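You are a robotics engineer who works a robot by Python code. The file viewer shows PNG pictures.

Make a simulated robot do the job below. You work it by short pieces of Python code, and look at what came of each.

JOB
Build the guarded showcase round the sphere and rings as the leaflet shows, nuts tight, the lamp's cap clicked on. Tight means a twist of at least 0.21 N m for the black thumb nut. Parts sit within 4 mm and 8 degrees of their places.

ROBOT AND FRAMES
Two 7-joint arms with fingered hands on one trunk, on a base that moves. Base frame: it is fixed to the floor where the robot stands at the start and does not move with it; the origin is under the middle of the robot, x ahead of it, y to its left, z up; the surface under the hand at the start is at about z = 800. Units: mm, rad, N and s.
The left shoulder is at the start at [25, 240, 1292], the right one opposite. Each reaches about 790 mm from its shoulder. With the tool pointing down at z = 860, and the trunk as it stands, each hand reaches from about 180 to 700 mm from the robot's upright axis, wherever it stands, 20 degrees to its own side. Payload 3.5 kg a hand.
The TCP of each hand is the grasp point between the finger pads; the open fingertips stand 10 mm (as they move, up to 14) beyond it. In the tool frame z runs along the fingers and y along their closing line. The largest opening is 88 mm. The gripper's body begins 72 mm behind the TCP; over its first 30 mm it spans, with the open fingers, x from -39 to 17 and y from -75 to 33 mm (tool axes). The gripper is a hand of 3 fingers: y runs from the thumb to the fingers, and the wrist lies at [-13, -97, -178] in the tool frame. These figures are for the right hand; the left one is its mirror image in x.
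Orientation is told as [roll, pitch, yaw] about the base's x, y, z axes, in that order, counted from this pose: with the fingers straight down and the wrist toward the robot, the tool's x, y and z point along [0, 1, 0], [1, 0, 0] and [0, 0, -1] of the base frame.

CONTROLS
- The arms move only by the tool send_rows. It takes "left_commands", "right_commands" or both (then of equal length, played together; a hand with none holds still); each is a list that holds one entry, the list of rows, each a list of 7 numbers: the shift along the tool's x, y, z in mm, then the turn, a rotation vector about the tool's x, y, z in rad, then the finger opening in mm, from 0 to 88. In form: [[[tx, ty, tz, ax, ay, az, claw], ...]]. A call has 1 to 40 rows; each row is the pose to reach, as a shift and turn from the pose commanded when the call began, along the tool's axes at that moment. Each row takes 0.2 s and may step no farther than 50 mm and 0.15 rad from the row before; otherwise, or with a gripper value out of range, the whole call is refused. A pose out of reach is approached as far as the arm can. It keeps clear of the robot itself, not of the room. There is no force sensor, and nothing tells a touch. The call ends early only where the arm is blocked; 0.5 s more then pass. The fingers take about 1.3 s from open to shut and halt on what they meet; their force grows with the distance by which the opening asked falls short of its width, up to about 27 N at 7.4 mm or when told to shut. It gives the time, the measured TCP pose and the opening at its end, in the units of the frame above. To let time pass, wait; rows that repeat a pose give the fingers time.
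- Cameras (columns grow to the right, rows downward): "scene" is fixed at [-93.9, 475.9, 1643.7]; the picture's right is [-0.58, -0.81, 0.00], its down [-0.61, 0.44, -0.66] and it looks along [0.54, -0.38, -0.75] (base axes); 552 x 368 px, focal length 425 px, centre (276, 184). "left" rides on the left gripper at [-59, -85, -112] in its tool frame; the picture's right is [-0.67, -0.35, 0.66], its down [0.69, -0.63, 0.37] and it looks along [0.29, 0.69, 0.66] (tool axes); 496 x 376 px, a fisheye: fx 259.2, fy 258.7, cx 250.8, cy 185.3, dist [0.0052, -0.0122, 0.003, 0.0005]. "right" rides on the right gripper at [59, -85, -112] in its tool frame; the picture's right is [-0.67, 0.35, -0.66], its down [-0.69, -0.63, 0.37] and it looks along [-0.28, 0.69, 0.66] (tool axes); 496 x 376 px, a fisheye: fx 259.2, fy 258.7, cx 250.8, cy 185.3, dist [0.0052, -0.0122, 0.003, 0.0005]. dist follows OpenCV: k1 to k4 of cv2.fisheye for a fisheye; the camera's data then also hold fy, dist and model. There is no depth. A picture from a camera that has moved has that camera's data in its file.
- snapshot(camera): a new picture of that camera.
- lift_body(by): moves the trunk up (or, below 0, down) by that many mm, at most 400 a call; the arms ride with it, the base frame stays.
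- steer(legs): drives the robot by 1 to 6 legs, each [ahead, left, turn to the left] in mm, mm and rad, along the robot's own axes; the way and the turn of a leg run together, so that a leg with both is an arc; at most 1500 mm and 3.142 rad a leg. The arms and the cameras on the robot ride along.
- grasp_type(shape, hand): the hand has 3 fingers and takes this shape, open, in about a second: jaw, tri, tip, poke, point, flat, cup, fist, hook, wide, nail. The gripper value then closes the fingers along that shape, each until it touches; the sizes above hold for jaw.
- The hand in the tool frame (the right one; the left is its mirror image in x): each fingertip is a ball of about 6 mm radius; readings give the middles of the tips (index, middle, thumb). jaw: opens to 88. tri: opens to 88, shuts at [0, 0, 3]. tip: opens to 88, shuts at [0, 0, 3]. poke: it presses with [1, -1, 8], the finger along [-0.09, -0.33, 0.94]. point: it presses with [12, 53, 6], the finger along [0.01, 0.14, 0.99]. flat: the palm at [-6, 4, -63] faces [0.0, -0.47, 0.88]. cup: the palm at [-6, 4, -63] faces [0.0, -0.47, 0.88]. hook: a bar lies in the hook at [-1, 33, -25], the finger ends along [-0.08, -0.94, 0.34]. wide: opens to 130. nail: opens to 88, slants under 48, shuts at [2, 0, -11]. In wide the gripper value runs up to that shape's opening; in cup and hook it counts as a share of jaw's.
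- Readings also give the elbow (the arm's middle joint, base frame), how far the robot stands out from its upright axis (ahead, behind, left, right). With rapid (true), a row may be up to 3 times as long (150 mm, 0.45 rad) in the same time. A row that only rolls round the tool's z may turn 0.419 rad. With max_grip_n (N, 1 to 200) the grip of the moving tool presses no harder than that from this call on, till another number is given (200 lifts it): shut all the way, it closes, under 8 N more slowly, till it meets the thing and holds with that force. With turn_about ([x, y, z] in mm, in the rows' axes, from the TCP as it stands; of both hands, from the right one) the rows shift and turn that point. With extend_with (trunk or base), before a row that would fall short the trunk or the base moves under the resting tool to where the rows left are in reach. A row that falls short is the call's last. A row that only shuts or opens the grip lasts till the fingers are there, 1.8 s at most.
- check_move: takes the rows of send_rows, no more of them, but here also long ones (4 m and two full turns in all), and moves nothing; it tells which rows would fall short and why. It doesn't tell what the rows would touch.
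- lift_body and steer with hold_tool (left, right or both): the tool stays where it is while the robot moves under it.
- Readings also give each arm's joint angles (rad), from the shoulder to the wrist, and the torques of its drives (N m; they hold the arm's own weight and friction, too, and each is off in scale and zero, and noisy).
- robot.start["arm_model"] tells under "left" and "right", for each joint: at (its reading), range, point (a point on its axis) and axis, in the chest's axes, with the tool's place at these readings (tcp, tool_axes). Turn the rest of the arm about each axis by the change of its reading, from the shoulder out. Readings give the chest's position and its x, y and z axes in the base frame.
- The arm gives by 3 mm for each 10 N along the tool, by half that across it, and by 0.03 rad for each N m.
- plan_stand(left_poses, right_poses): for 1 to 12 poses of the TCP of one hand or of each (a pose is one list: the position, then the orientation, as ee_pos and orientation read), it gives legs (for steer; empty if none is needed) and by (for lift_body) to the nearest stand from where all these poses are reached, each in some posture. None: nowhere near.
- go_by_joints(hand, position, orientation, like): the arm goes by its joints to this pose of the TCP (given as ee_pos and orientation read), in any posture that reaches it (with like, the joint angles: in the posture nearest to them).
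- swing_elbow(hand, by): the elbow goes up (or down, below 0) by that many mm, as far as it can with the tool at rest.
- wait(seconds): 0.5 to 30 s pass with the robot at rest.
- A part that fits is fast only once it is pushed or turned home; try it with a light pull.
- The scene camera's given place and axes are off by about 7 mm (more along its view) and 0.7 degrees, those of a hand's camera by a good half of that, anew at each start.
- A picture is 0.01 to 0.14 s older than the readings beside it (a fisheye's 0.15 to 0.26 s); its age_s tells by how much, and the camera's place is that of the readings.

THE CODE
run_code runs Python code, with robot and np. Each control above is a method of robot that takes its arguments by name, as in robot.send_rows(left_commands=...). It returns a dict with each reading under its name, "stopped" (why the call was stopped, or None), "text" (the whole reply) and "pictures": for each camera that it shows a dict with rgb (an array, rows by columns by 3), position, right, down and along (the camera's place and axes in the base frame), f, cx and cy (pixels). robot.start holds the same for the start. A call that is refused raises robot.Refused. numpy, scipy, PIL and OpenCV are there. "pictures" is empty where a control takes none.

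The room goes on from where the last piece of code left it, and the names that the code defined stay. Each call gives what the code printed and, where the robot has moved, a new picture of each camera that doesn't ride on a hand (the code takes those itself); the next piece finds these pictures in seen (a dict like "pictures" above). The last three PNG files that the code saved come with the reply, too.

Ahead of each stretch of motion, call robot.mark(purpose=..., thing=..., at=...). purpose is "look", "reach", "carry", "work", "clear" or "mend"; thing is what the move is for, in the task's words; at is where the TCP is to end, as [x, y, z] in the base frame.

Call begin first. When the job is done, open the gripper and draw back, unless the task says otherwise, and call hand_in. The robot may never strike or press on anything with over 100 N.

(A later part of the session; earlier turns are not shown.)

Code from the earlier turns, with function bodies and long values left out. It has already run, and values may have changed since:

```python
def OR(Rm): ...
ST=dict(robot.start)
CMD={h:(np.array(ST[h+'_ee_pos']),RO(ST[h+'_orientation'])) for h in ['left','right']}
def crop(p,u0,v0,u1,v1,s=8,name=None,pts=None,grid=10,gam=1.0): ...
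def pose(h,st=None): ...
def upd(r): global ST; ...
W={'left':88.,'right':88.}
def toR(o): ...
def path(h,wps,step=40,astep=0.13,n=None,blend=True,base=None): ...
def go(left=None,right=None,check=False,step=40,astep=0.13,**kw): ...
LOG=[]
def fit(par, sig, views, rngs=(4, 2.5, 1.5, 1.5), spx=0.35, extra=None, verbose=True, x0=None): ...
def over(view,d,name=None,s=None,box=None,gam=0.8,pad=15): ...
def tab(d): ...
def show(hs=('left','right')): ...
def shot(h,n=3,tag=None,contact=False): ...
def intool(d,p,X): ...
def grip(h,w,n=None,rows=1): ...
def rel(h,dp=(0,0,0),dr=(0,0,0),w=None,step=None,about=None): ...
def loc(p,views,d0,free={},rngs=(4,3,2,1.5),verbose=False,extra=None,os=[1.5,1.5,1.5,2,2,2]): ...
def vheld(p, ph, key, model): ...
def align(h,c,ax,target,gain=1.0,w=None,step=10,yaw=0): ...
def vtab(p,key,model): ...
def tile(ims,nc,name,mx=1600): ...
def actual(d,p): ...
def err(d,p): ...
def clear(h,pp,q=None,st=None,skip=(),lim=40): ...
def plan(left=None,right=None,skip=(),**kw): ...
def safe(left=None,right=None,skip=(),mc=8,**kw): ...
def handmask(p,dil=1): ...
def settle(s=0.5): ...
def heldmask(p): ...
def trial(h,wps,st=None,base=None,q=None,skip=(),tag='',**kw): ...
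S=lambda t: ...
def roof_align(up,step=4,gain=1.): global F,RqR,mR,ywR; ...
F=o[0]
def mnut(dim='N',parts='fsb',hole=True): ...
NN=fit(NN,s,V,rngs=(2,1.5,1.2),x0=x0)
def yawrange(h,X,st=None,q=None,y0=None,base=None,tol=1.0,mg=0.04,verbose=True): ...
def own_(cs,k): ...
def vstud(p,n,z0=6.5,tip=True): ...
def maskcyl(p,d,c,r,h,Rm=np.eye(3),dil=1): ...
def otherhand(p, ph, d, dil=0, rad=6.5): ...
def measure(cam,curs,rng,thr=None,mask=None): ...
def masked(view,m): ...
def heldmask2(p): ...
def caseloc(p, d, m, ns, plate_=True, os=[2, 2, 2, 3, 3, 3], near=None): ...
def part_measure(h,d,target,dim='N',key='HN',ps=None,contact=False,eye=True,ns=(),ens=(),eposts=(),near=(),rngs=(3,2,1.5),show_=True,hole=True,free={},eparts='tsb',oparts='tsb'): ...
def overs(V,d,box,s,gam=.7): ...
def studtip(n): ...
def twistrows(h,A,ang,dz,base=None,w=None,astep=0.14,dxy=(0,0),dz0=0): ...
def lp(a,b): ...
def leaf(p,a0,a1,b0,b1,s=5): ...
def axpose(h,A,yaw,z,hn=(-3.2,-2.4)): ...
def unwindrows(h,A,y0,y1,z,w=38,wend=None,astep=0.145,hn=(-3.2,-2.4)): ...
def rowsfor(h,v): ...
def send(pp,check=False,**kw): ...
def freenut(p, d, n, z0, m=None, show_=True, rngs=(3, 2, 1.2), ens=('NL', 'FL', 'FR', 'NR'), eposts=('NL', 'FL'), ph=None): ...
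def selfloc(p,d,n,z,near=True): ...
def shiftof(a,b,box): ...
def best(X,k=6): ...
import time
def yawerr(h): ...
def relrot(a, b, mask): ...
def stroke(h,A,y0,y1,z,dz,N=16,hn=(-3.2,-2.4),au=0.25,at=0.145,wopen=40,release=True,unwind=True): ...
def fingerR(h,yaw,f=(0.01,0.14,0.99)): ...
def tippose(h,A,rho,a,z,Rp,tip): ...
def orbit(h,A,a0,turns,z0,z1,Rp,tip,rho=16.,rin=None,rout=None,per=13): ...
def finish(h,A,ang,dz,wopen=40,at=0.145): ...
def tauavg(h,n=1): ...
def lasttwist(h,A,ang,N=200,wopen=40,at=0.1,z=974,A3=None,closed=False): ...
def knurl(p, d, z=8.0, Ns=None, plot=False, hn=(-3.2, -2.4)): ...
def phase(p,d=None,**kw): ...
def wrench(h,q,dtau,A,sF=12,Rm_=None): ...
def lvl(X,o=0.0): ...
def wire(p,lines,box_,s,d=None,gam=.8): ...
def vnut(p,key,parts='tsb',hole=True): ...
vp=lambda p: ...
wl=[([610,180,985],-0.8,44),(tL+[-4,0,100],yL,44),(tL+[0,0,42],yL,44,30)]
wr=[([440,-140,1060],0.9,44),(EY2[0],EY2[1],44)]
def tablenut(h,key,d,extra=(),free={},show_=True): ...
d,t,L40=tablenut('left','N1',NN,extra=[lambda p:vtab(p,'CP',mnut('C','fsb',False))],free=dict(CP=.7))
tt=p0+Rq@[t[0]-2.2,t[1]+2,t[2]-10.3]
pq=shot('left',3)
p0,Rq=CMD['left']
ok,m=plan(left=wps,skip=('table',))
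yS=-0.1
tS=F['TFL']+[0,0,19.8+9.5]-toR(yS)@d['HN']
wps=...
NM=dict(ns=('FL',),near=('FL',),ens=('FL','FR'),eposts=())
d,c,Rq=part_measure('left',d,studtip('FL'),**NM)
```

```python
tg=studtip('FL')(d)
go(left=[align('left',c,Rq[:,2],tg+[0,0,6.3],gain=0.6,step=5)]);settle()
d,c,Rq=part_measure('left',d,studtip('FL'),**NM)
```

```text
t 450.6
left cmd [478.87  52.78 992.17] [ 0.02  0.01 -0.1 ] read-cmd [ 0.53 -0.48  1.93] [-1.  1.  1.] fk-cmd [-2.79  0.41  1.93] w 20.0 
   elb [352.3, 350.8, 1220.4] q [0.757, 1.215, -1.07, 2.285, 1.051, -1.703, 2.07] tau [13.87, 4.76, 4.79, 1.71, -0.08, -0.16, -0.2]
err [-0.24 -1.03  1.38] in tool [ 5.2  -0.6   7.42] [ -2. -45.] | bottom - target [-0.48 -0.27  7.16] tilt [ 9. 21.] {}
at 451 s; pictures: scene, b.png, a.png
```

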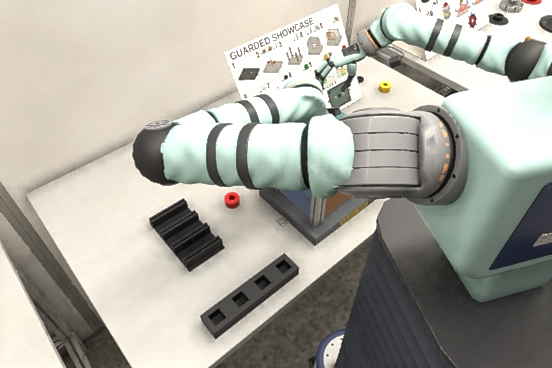

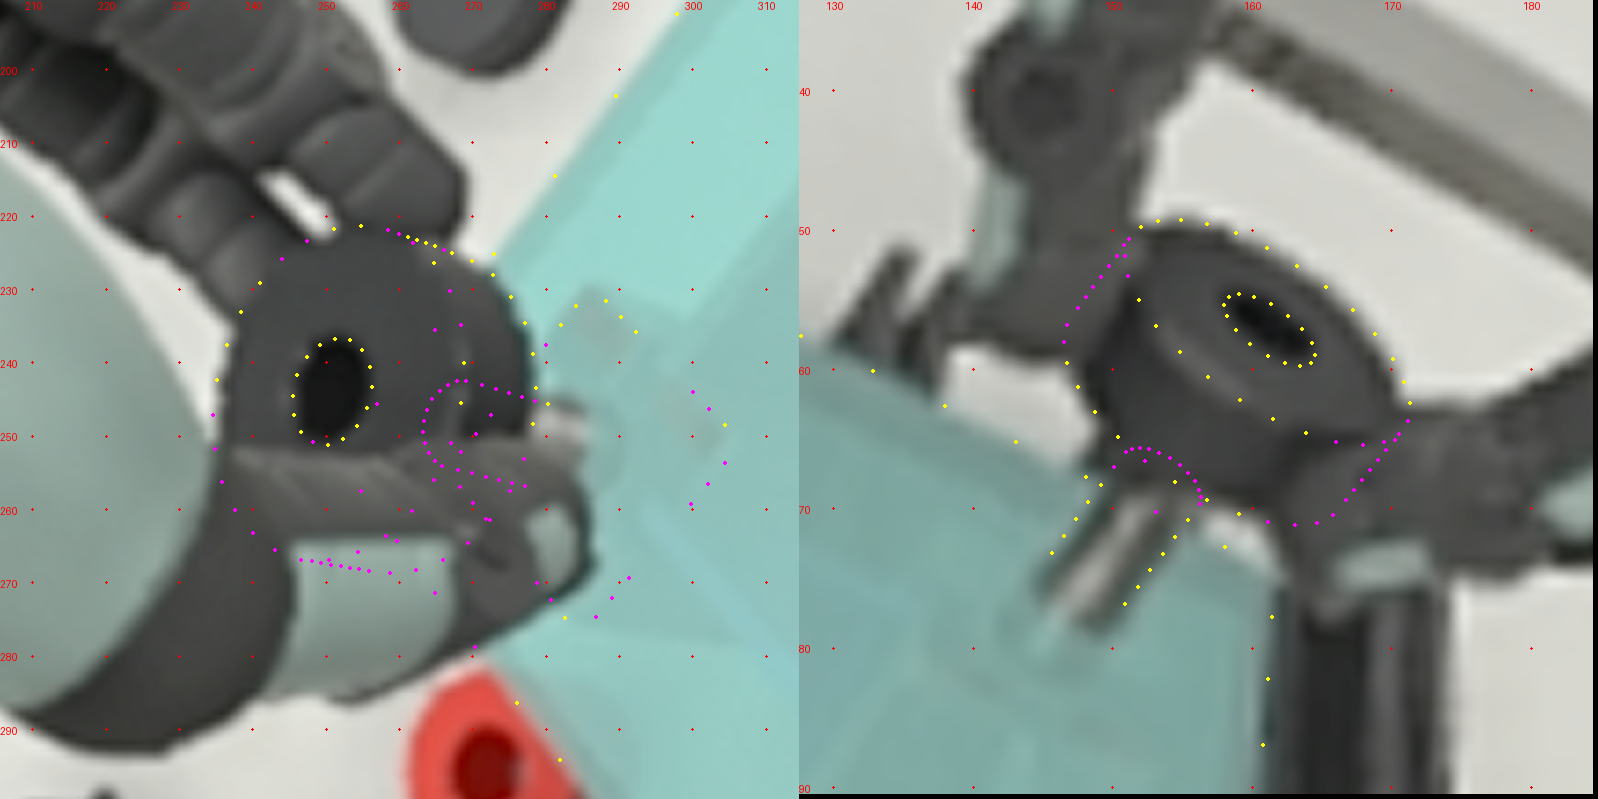

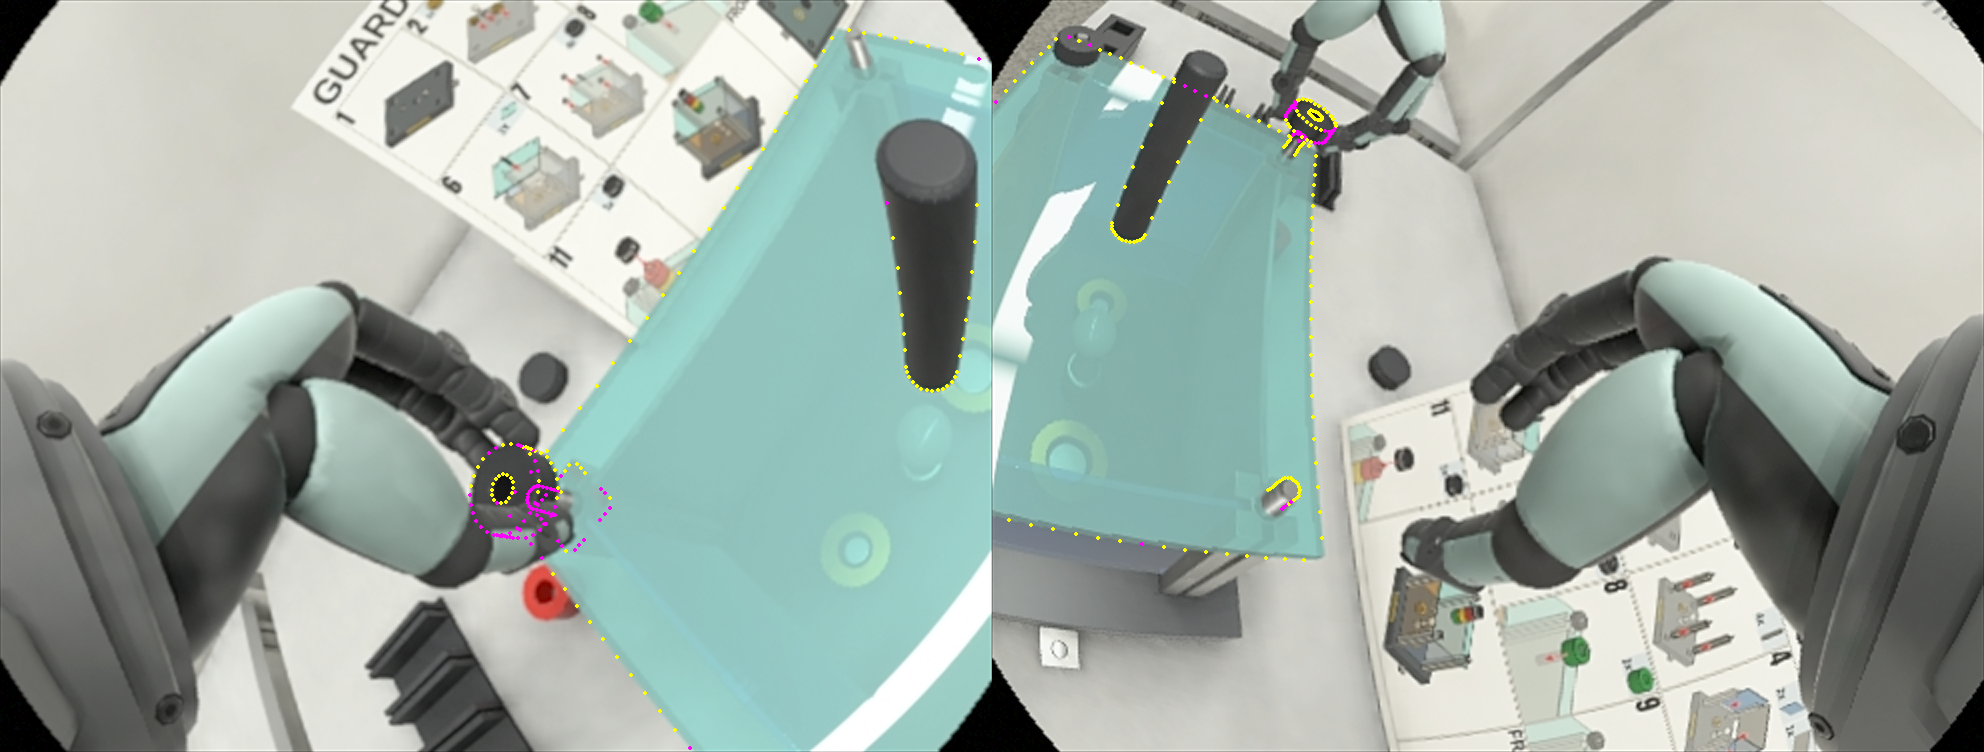

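```python
z0=(pose('left')[0]-CMD['left'][0])[2]
go(left=[rel('left',(0.35,0.2,-9),step=3)]);time.sleep(.3)
d,c,Rq=part_measure('left',d,studtip('FL'),contact=True,**NM)
```

```text
t 452.4
left cmd [479.22  52.98 983.17] [ 0.02  0.01 -0.1 ] read-cmd [-0.22  0.22  0.63] [-1.  1.  1.] fk-cmd [-2.92  0.51  1.85] w 20.4 
   elb [351.7, 353.1, 1212.8] q [0.74, 1.203, -1.079, 2.269, 1.018, -1.686, 2.063] tau [12.63, 4.81, 4.81, 1.78, 0.02, -0.21, -0.16]
err [ 0.33 -0.53  1.48] in tool [ 5.26 -0.42  7.31] [ 12. -28.] | bottom - target [ 0.63  0.46 -1.63] tilt [23.  3.] {}
at 452 s; pictures: scene, b.png, a.png
```

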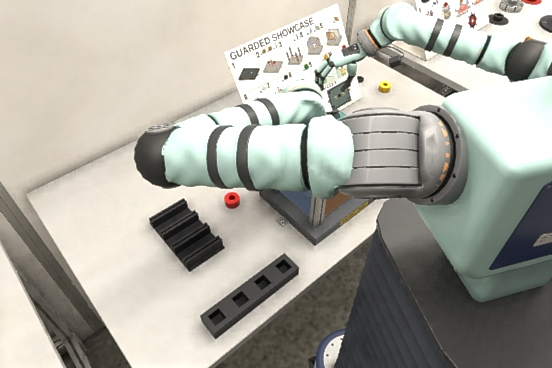

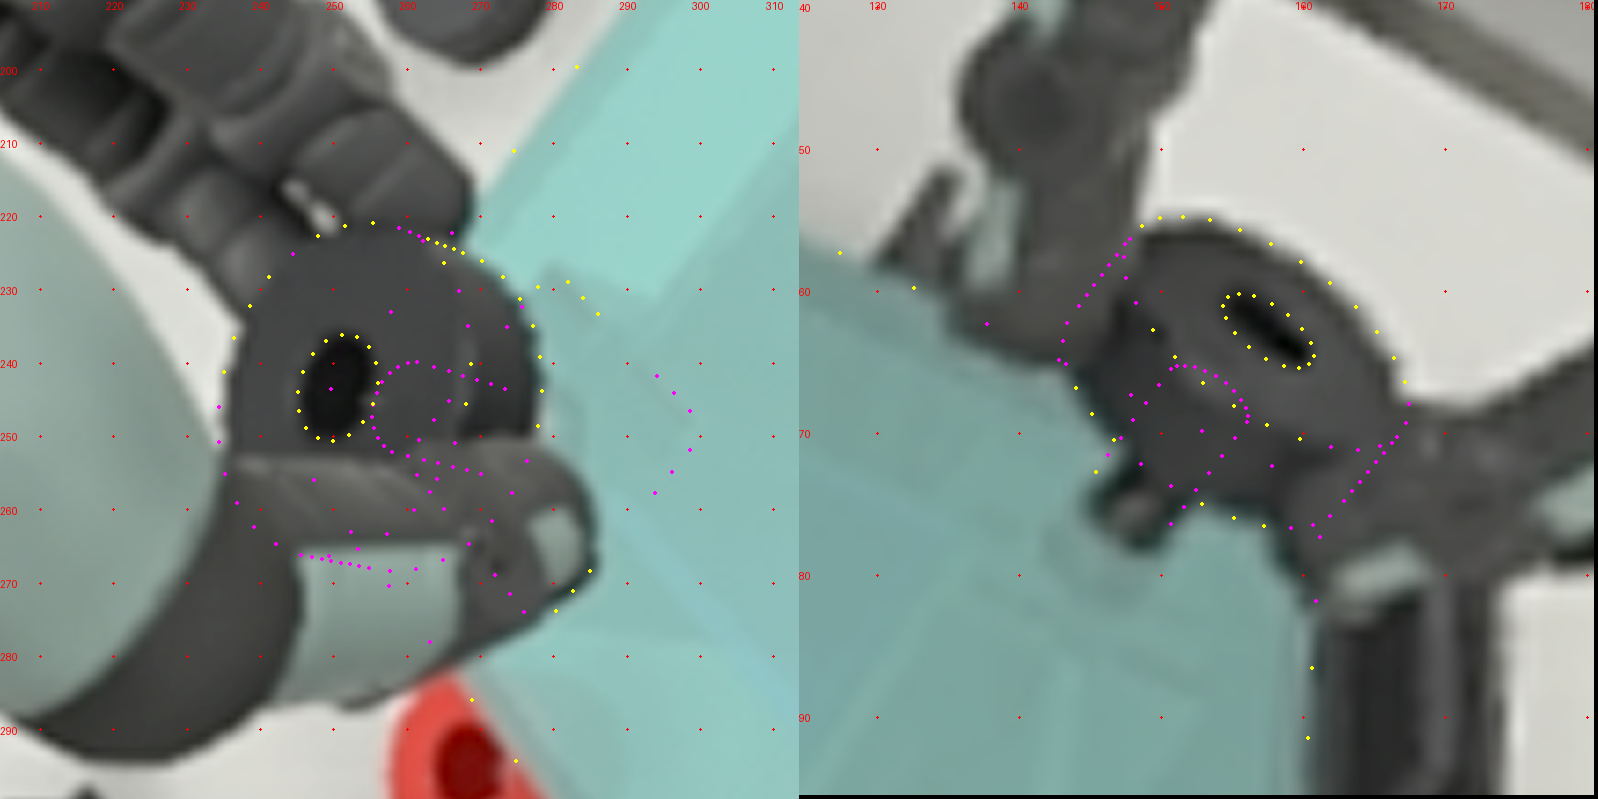

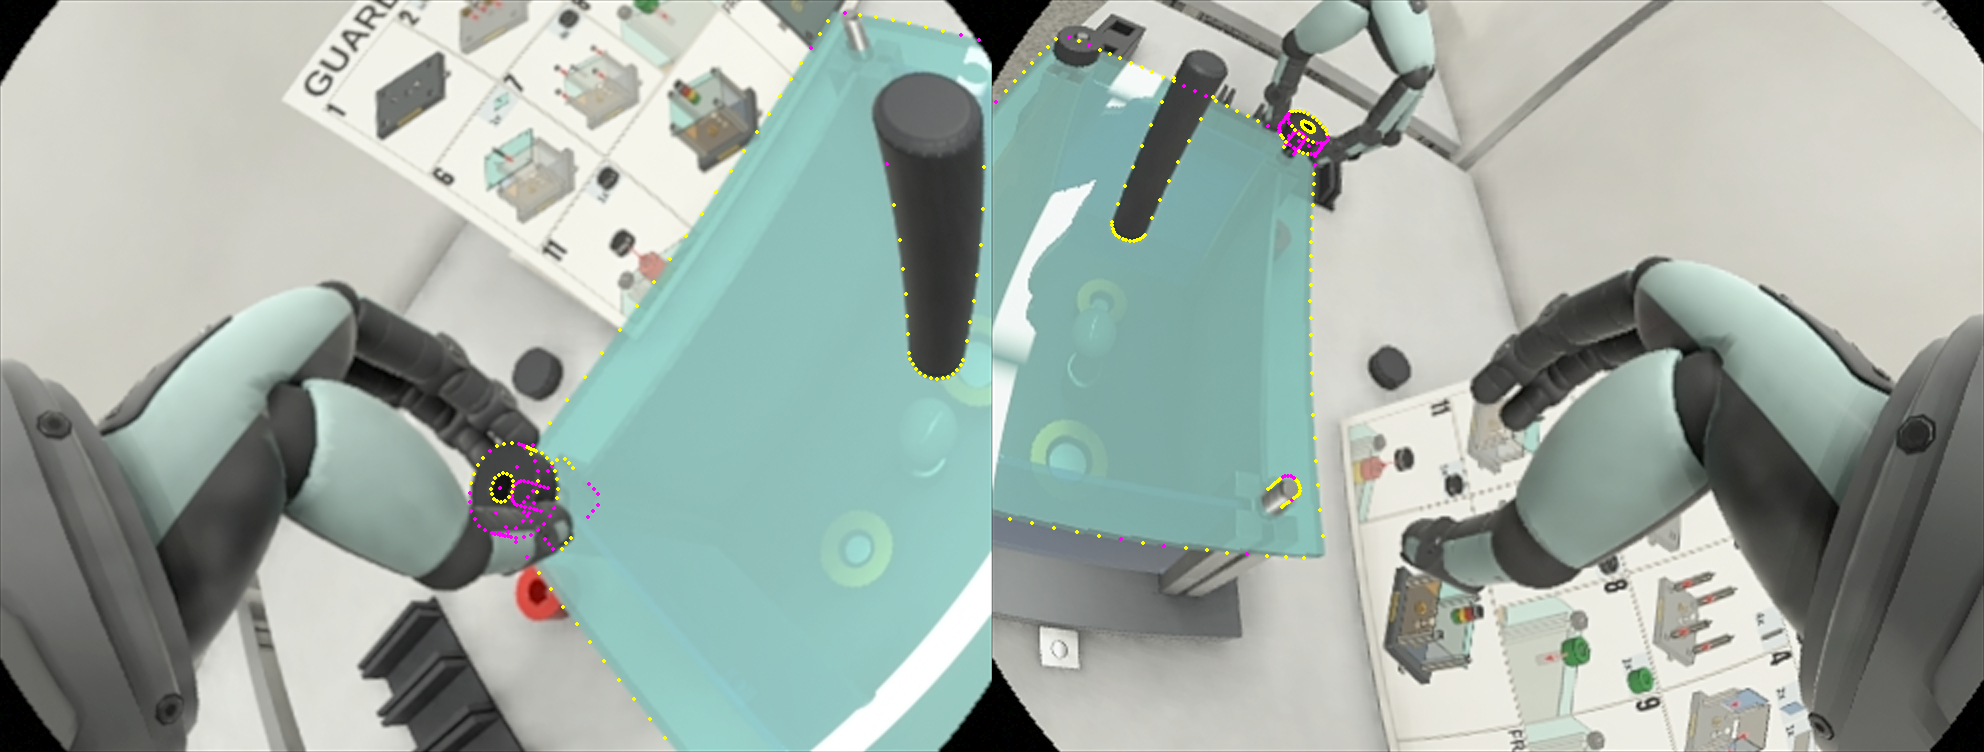

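```python
go(left=[rel('left',(-0.3,-0.2,-5.3),step=3)])
AX=(CMD['left'][0]+CMD['left'][1]@d['HN'])[:2];print(AX,F['TFL'])
robot.mark(purpose='work',thing='black thumb nut',at=list(map(float,CMD['left'][0])))
rows=twistrows('left',AX,-2.1,-0.4,astep=0.145);t=send({'left':rows},True).split('\n')[0];print(t);clear('left',rows);assert 'every' in t
send({'left':rows});show(['left'])
grip('left',42,200);time.sleep(.3)
pe=shot('right',6);pb=shot('left',4)
z,im=freenut(pe,d,'FL',-5.5,ens=('FR',),eposts=(),ph=pb)
print(phase(pb))
tile([im,crop(pb,205,200,295,290,7,gam=.7)],2,'a.png')
```

```text
t 453.3
left cmd [478.92  52.78 977.87] [ 0.02  0.01 -0.1 ] read-cmd [ 1.48 -1.18  1.83] [-2. -0. -0.] fk-cmd [-1.9   0.35  2.47] w 20.4 
   elb [351.0, 352.0, 1212.4] q [0.731, 1.194, -1.082, 2.258, 1.0, -1.679, 2.061] tau [11.07, 4.99, 3.69, 1.67, 0.32, 0.0, -0.32]
[479.01  58.21] [478.97  57.47 959.3 ]
every row is in reach
  left elbow z min 1215 end [ 369.26  343.21 1256.62] q [ 0.95  1.25 -1.24  1.69  2.46 -1.24 -1.16] | clear {'postFL': (39, 'thumbroot', 5)}
t 456.8
left cmd [474.36  61.03 977.47] [ 0.02  0.01 -2.2 ] read-cmd [ 0.14 -0.33  1.83] [-4.  2. -3.] fk-cmd [-2.09  1.22  2.53] w 20.3 
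   elb [365.6, 345.9, 1256.5] q [0.939, 1.269, -1.211, 1.71, 2.457, -1.251, -1.15] tau [15.73, 5.64, 4.95, -0.31, 0.11, -0.06, -0.23]
grip left 40.8 [[-5.5, 26.8, 3.2], [8.6, 26.9, 2.8], [0.1, -26.4, 1.7]]
free nut bottom - tip [ 2.1  -0.38 -6.74]
(-2.3, 0.1)
at 458 s; pictures: scene, a.png
```

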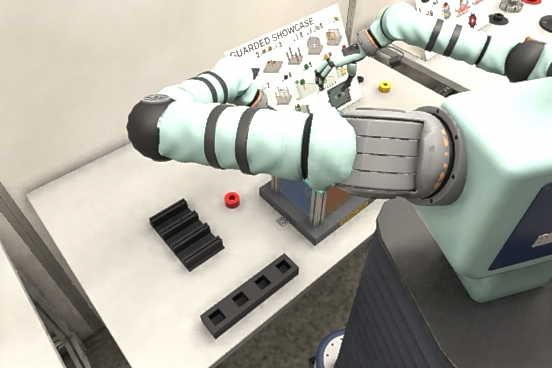

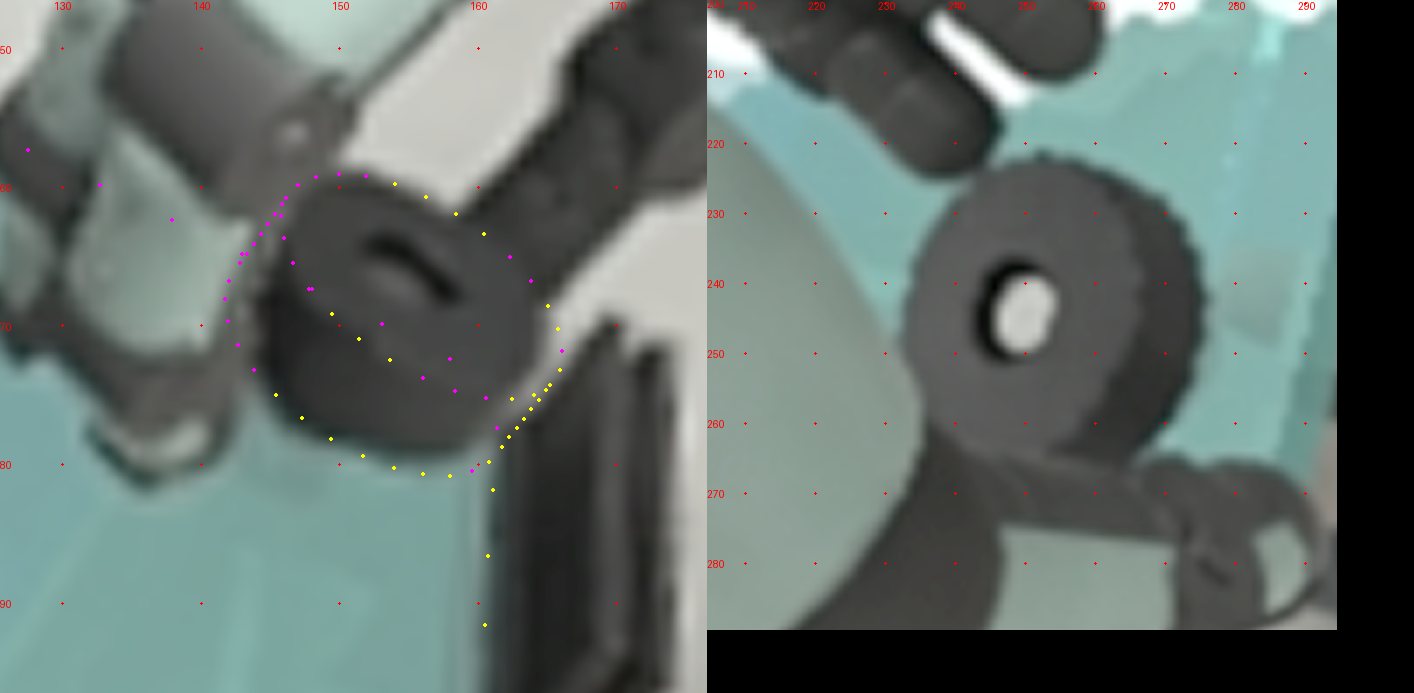

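```python
def spin(h,A,zr,yaw,a0,turns=2.5,rho=17.2,z0=11.5,z1=8.7):
    # zr: height of the roof's top
    sx=1 if h=='right' else -1;tip=np.array([11.8*sx,53.2,1.0]);Rp=fingerR(h,yaw);p0,Rq=CMD[h]
    up=tippose(h,A,27,a0,zr+42,Rp,tip);wps=[(p0+[0,0,20],Rq,W[h],20),(up[0],Rp,W[h])]
    down=[tippose(h,A,27,a0,zr+z,Rp,tip) for z in(36,24,15,z0)];rows=down+orbit(h,A,a0,turns,zr+z0,zr+z1,Rp,tip,rho=rho,rin=27,rout=26)
    pp=path(h,wps,base=CMD[h]);m,_=clear(h,pp+rows);assert m>8 and len(rows)<=40
    t=send({h:pp+rows[:3]},True).split('\n')[0];assert 'every' in t,t
    send({h:pp});upd(robot.grasp_type(shape='point',hand=h));W[h]=88
    t=send({h:rows},True).split('\n')[0];assert 'every' in t,t
    send({h:rows});show([h]);print(ST[h+'_fingertips'])
robot.mark(purpose='work',thing='black thumb nut',at=[470,110,982])
AXp=np.array([479.0,57.9])
spin('left',AXp,965.3,-1.6,np.deg2rad(100),turns=2.6)
time.sleep(.4);pe=shot('right',6);z,im2=freenut(pe,d,'FL',-9,ens=('FR',),eposts=())
tile([im,im2],2,'a.png')
```

```text
left elbow z min 1259 end [ 346.81  374.18 1290.55] q [ 0.99  1.43 -1.33  1.92  2.02 -0.86 -0.51] | clear {}
t 469.6
left cmd [480.88  86.69 982.56] [ 0.01  0.14 -1.6 ] read-cmd [-0.88  0.31  0.04] [-2.  1. -4.] fk-cmd [-1.25  0.11  2.15] w 0.1 
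   elb [343.2, 373.4, 1296.1] q [0.998, 1.442, -1.344, 1.934, 2.03, -0.846, -0.511] tau [13.62, 5.04, 5.51, -0.3, 0.35, 0.1, -0.25]
[[-11.6, 52.5, 0.2], [8.1, -5.0, -47.6], [-15.0, 26.4, -22.1]]
free nut bottom - tip [-0.74  0.13 -7.49]
at 470 s; pictures: scene, a.png
```

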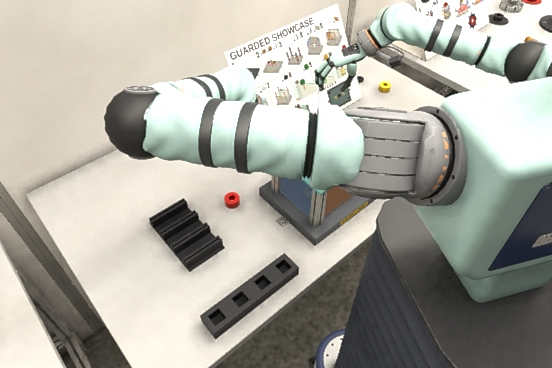

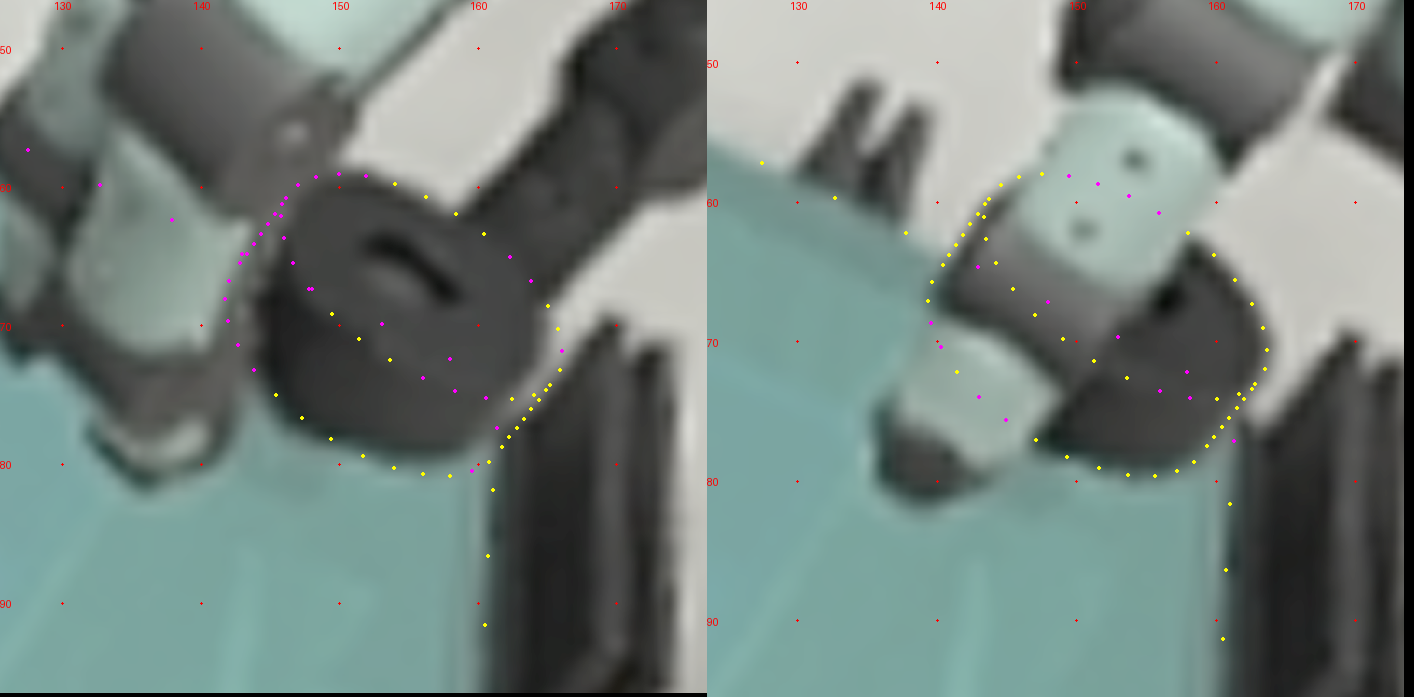

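```python
pl=shot('left',5);pe0=LOG[pe['id']-2] if False else [p for p in LOG if p['h']=='right'][-2]
tile([crop(pl,180,110,330,230,5,gam=.6),crop(pe0,135,50,175,90,15,gam=.55),crop(pe,135,50,175,90,15,gam=.55)],3,'a.png',mx=2200)
dd,V=selfloc(pl,d,'FL',-7)
P_,Rm=actual(dd,pl);print('tip - axis',P_+Rm@[-11.7,52.8,0.6]-np.r_[F['TFL'][:2],0], 'commanded',CMD['left'][0]+CMD['left'][1]@[-11.8,53.2,1]-np.r_[F['TFL'][:2],0])
```

```text
pos-cmd [ 3.29  2.22 -0.61] rot-cmd [-11.5   3.4  -8.2] tau [13.62, 5.04, 5.51, -0.3, 0.35, 0.1, -0.25] q [0.998, 1.442, -1.344, 1.934, 2.03, -0.846, -0.511]
tip - axis [ -8.43 -20.36 974.49] commanded [-11.37 -22.94 974.  ]
at 470 s; pictures: none, as the robot has not moved
```

```python
tile([crop(pl,180,110,330,230,5,gam=.6),crop(pe0,135,50,175,90,15,gam=.55),crop(pe,135,50,175,90,15,gam=.55)],3,'d.png',mx=2000)
tile([overs(V,dd,(0,0,496,376),3)],1,'e.png')
```

```text
at 470 s; pictures: d.png, e.png
```

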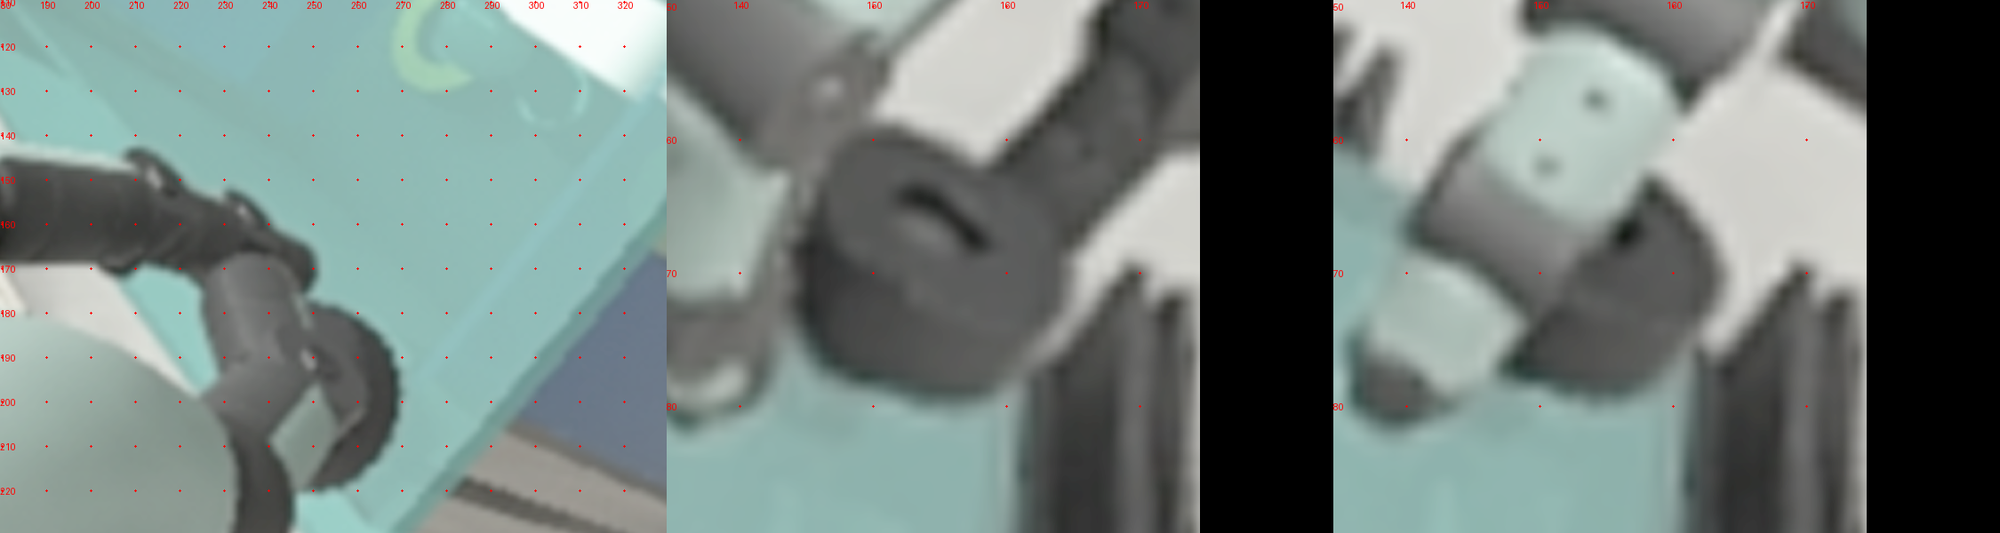

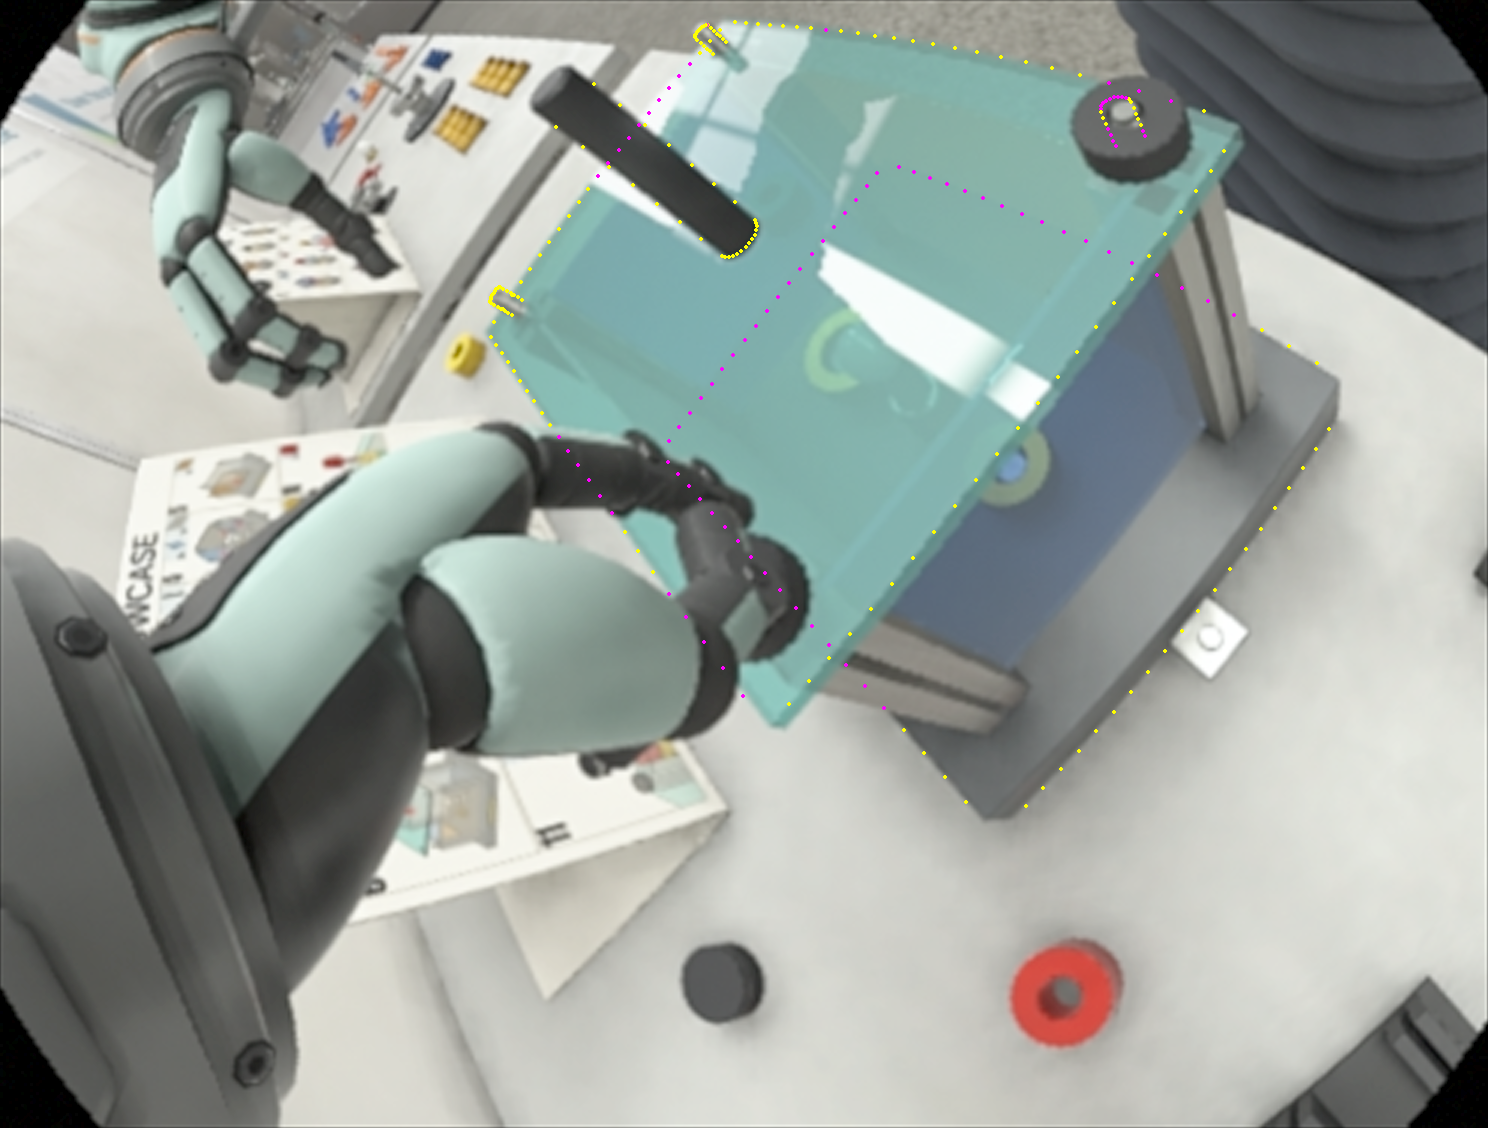

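```python
tipL=np.array([-11.7,52.8,0.6]);RpL=CMD['left'][1];aN=np.deg2rad(100)-2.6*2*np.pi
rows=orbit('left',AXp,aN,2.4,976.5,974.3,RpL,tipL,rho=14.5,rin=26,rout=26);rows.append(rows[-1])
t=send({'left':rows},True).split('\n')[0];assert 'every' in t,t
send({'left':rows});show(['left'])
pe2=shot('right',6);z,im3=freenut(pe2,d,'FL',-8.5,ens=('FR',),eposts=())
pl=shot('left',4)
tile([crop(pe0,135,50,175,90,15,gam=.55),crop(pe2,135,50,175,90,15,gam=.55),im3,crop(pl,180,100,330,230,4,gam=.6)],2,'a.png')
```

```text
t 476.7
left cmd [487.66 135.33 982.4 ] [ 0.01  0.14 -1.6 ] read-cmd [-0.46  0.07  0.6 ] [-1.  1. -3.] fk-cmd [-0.52 -0.43  2.34] w 0.1 
   elb [325.3, 393.4, 1307.5] q [0.911, 1.529, -1.3, 1.885, 2.171, -0.862, -0.721] tau [12.36, 6.36, 5.09, -0.06, 0.31, 0.17, -0.2]
free nut bottom - tip [ 0.9  -0.16 -7.55]
at 477 s; pictures: scene, a.png
```

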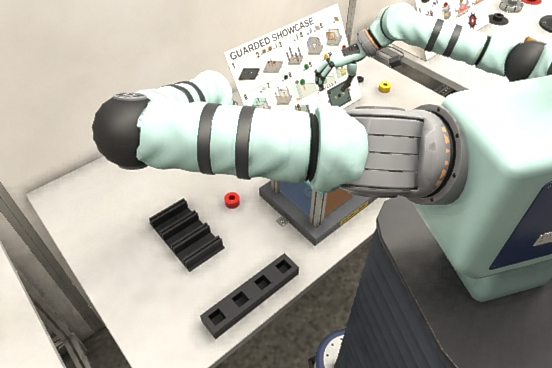

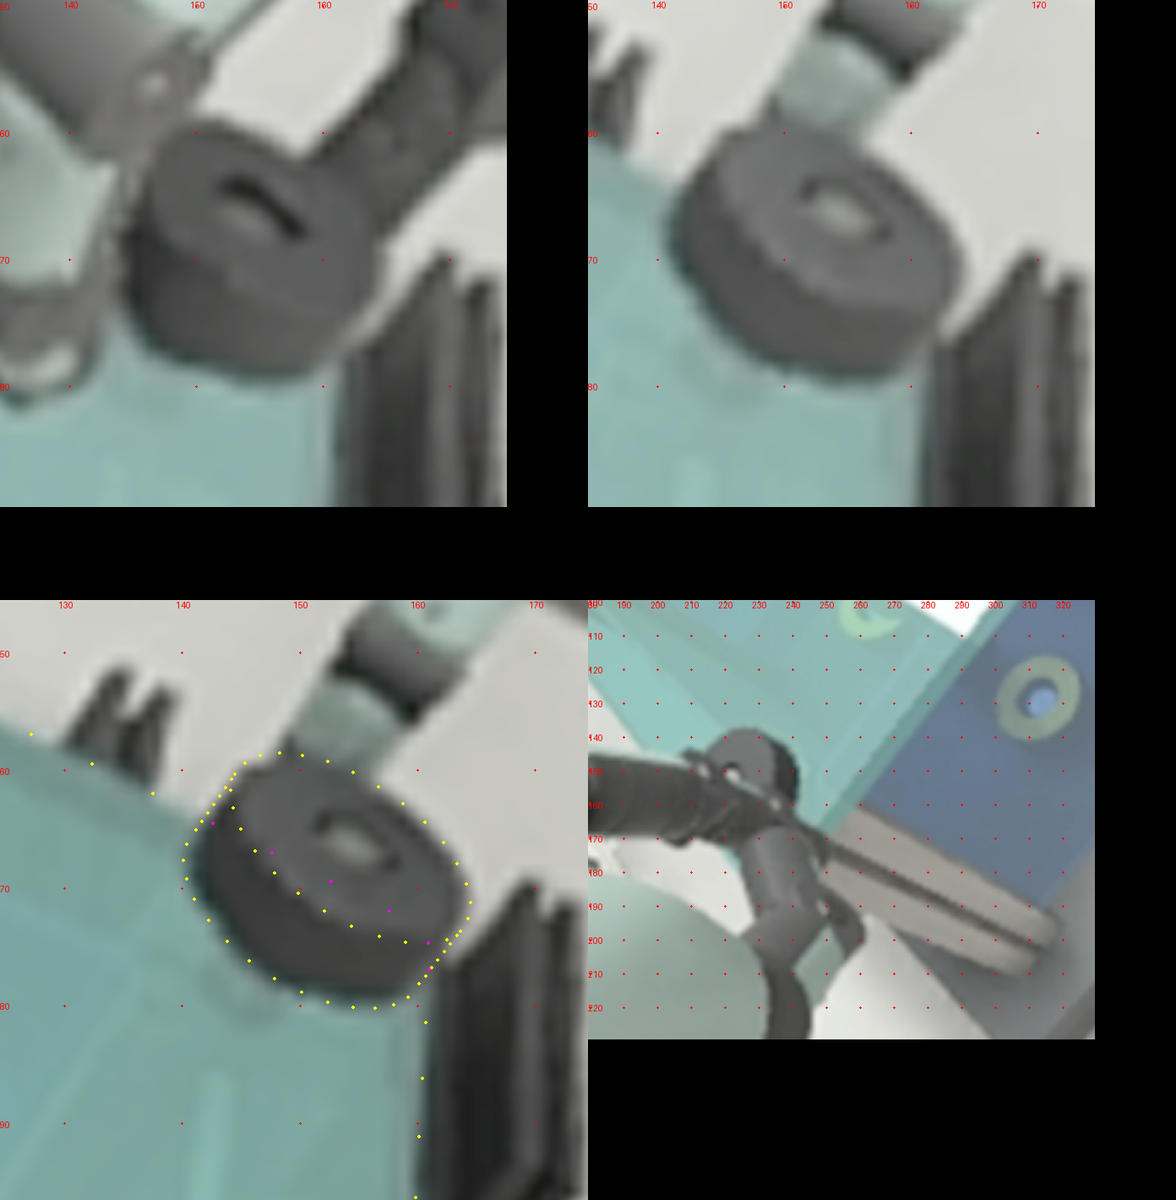

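```python
HN3=(-2.4,-2.0);AX=np.array([479.0,57.9])
p0,Rq=CMD['left'];pj,Rj=axpose('left',AX,-1.0,1006,HN3)
safe(left=[(p0+[0,0,24],Rq,88,20),(pj,Rj,88)])
upd(robot.grasp_type(shape='jaw',hand='left'))
pj2,Rj2=axpose('left',AX,-0.4,995,HN3);pj3,Rj3=axpose('left',AX,0.1,977.6,HN3)
safe(left=[(pj2,Rj2,46),(pj3,Rj3,40)])
rows=twistrows('left',AX,-4.3,-0.8);clear('left',rows)
robot.mark(purpose='work',thing='black thumb nut',at=list(map(float,rows[-1][0])))
pa,pb=stroke('left',AX,0.1,-4.2,977.6,-0.8,N=15,hn=HN3,at=0.2,unwind=False)
print(phase(pb));pe=shot('right',4)
tile([crop(pa,205,200,295,290,7,gam=.7),crop(pb,205,200,295,290,7,gam=.7),crop(pe,0,0,496,376,1.3,grid=0)],3,'a.png',mx=2000)
```

```text
7 rows: every row is in reach
  left elbow z min 1301 end [ 335.49  385.46 1301.12] q [ 0.96  1.49 -1.32  2.16  1.21 -0.66  0.67] | clear {}
t 478.6
left cmd [ 478.06   54.92 1006.  ] [ 0.  0. -1.] read-cmd [-0.76 -1.72  1.6 ] [-6. -0.  2.] fk-cmd [-1.98  0.27  2.95] w 0.1 
   elb [330.8, 383.9, 1305.0] q [0.977, 1.499, -1.337, 2.176, 1.204, -0.651, 0.686] tau [12.21, 4.88, 5.55, 0.58, 0.09, 0.34, -0.22]
10 rows: every row is in reach
  left elbow z min 1225 end [ 367.86  337.13 1224.66] q [ 0.86  1.17 -1.23  2.23  1.08 -1.8   2.37] | clear {'stem': (38, 'cam', 9)}
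t 482.0
left cmd [481.23  55.71 977.6 ] [0.  0.  0.1] read-cmd [-0.03  0.79  2.  ] [-2. -0.  1.] fk-cmd [-2.36  1.02  2.72] w 40.4 
   elb [365.1, 334.6, 1231.6] q [0.86, 1.183, -1.225, 2.248, 1.084, -1.806, 2.377] tau [13.15, 4.47, 4.85, 1.8, -0.11, -0.23, -0.22]
  left elbow z min 1229 end [ 424.18  222.29 1256.38] q [ 1.25  0.87 -1.49  1.58  2.48 -2.34 -2.01] | clear {'postFL': (37, 'thumbroot', 28)}
grip left 22.7 [[-5.4, 13.7, 3.2], [8.6, 16.2, 3.4], [0.2, -19.2, 1.8]]
grip left 40.9 [[-4.9, 26.4, 3.0], [9.2, 25.6, 2.8], [0.0, -28.3, 1.9]]
  twist read 1 5 3 w 19.1 pos-cmd [ 1.7 -0.9  0.3] | camera turn on letting go [ -0.8   2.1 -62.4  -4.6  -6.2   0.3] 
  tau [18.69, 3.27, 4.53, 1.42, 0.83, 0.25, -0.35] -> [20.09, 3.46, 5.1, -0.3, 0.23, -0.14, -0.23] q [1.25, 0.888, -1.471, 1.604, 2.496, -2.353, -1.986]
(3.8, 0.11)
at 490 s; pictures: scene, a.png
```

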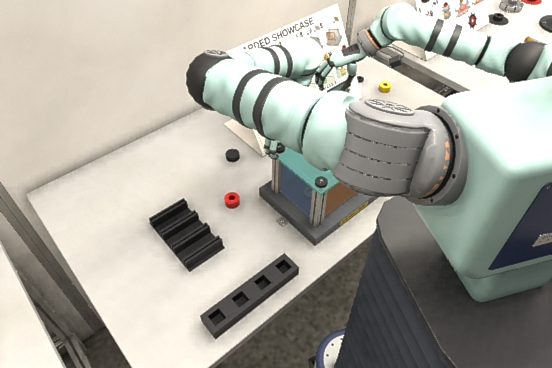

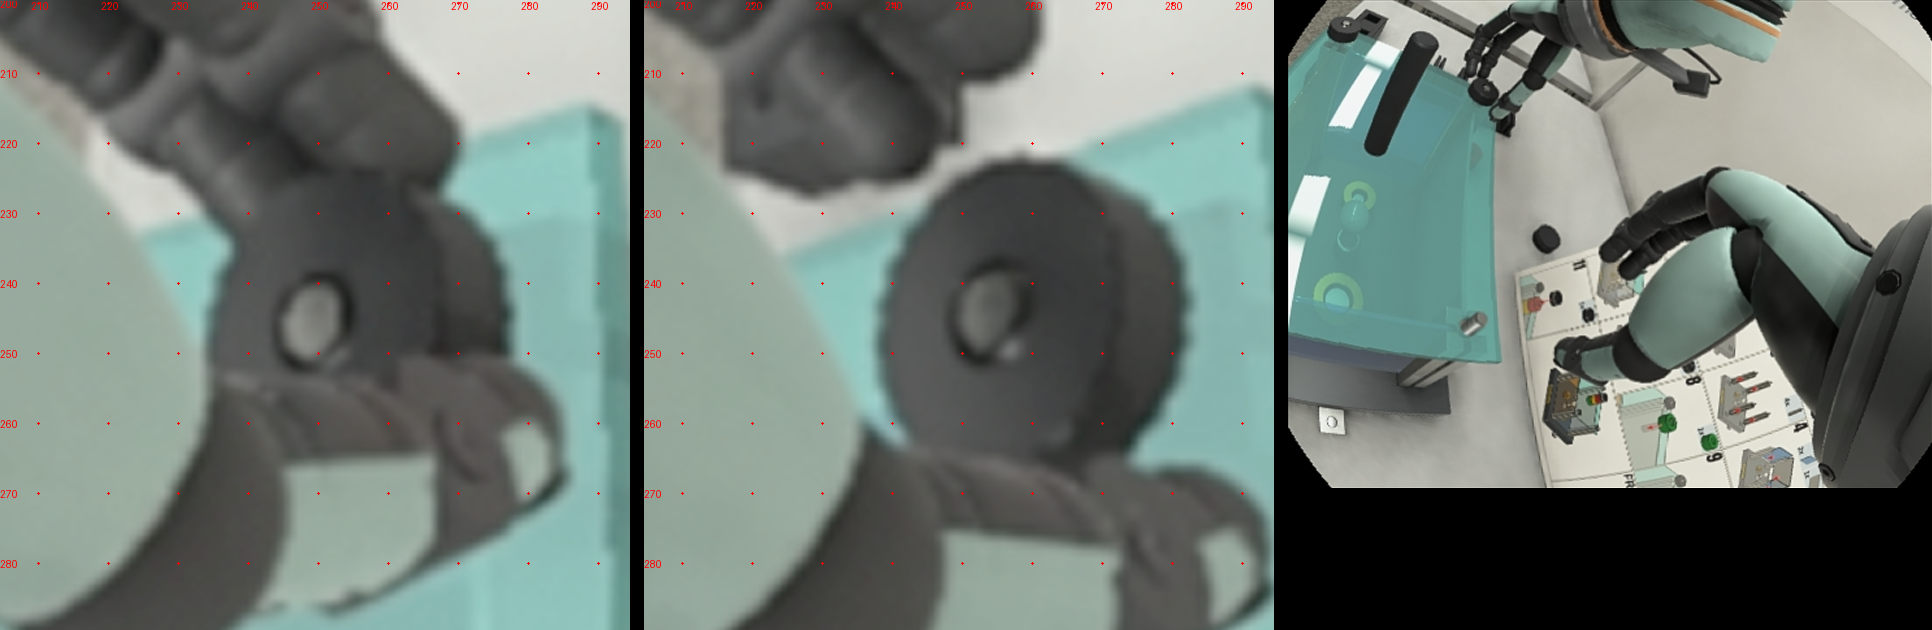

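```python
def stroke(h,A,y0,y1,z,dz,N=15,hn=(-2.4,-2.0),au=0.28,at=0.2,wopen=41,unwind=True,yc=None,release=True):
    if unwind:
        if yc is None:yc=OR(CMD[h][1])[2];yc+=2*np.pi*np.round((y1-yc)/2/np.pi)
        rows=unwindrows(h,A,yc,y0,z,w=wopen,astep=au,hn=hn);t=send({h:rows},True).split('\n')[0];assert 'every' in t,t
        send({h:rows},**(dict(rapid=True) if au>0.15 else {}))
    grip(h,0,N)
    rows=twistrows(h,A,y1-y0,dz,astep=at);t=send({h:rows},True).split('\n')[0];assert 'every' in t,t
    send({h:rows},**(dict(rapid=True) if at>0.15 else {}));e1=yawerr(h);w1=ST[h+'_width'];tq=np.array(ST[h+'_joint torques']);dp=pose(h)[0]-CMD[h][0];tp=ST[h+'_fingertips'];q=ST[h+'_joint angles']
    if not release:print('  twist read',round(e1),'w',w1,tp,np.round(dp,1));return
    grip(h,wopen,200);e2=yawerr(h);time.sleep(.3);pb=shot(h,4)
    print('  twist read',round(e1),round(e2),'w',w1,tp,'pos-cmd',np.round(dp,1),'phase',phase(pb),'q',q)
    wrench(h,q,tq-ST[h+'_joint torques'],np.r_[A[:2],z-3]);return pb
pb2=stroke('left',AX,0.1,-4.2,976.6,-0.8)
tile([crop(pb,205,200,295,290,7,gam=.7),crop(pb2,205,200,295,290,7,gam=.7)],2,'a.png',mx=2000)
```

```text
grip left 22.1 [[-4.5, 13.2, 4.5], [9.1, 13.4, 3.3], [0.2, -20.0, 2.8]]
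grip left 41.3 [[-5.3, 26.3, 2.9], [9.6, 26.3, 2.6], [0.4, -27.3, 1.3]]
  twist read 5 -1 w 18.8 [[-6.3, 10.6, 2.8], [9.9, 13.0, 2.6], [-1.7, -18.7, 2.5]] pos-cmd [ 2.1 -0.7  1.2] phase (6.0, 0.1) q [1.267, 0.892, -1.504, 1.599, 2.477, -2.307, -2.026]
  hand pushes with [-1.64 -1.38  0.36  0.05 -0.01 -0.1 ] ± [0.54 0.05]
at 502 s; pictures: scene, a.png
```

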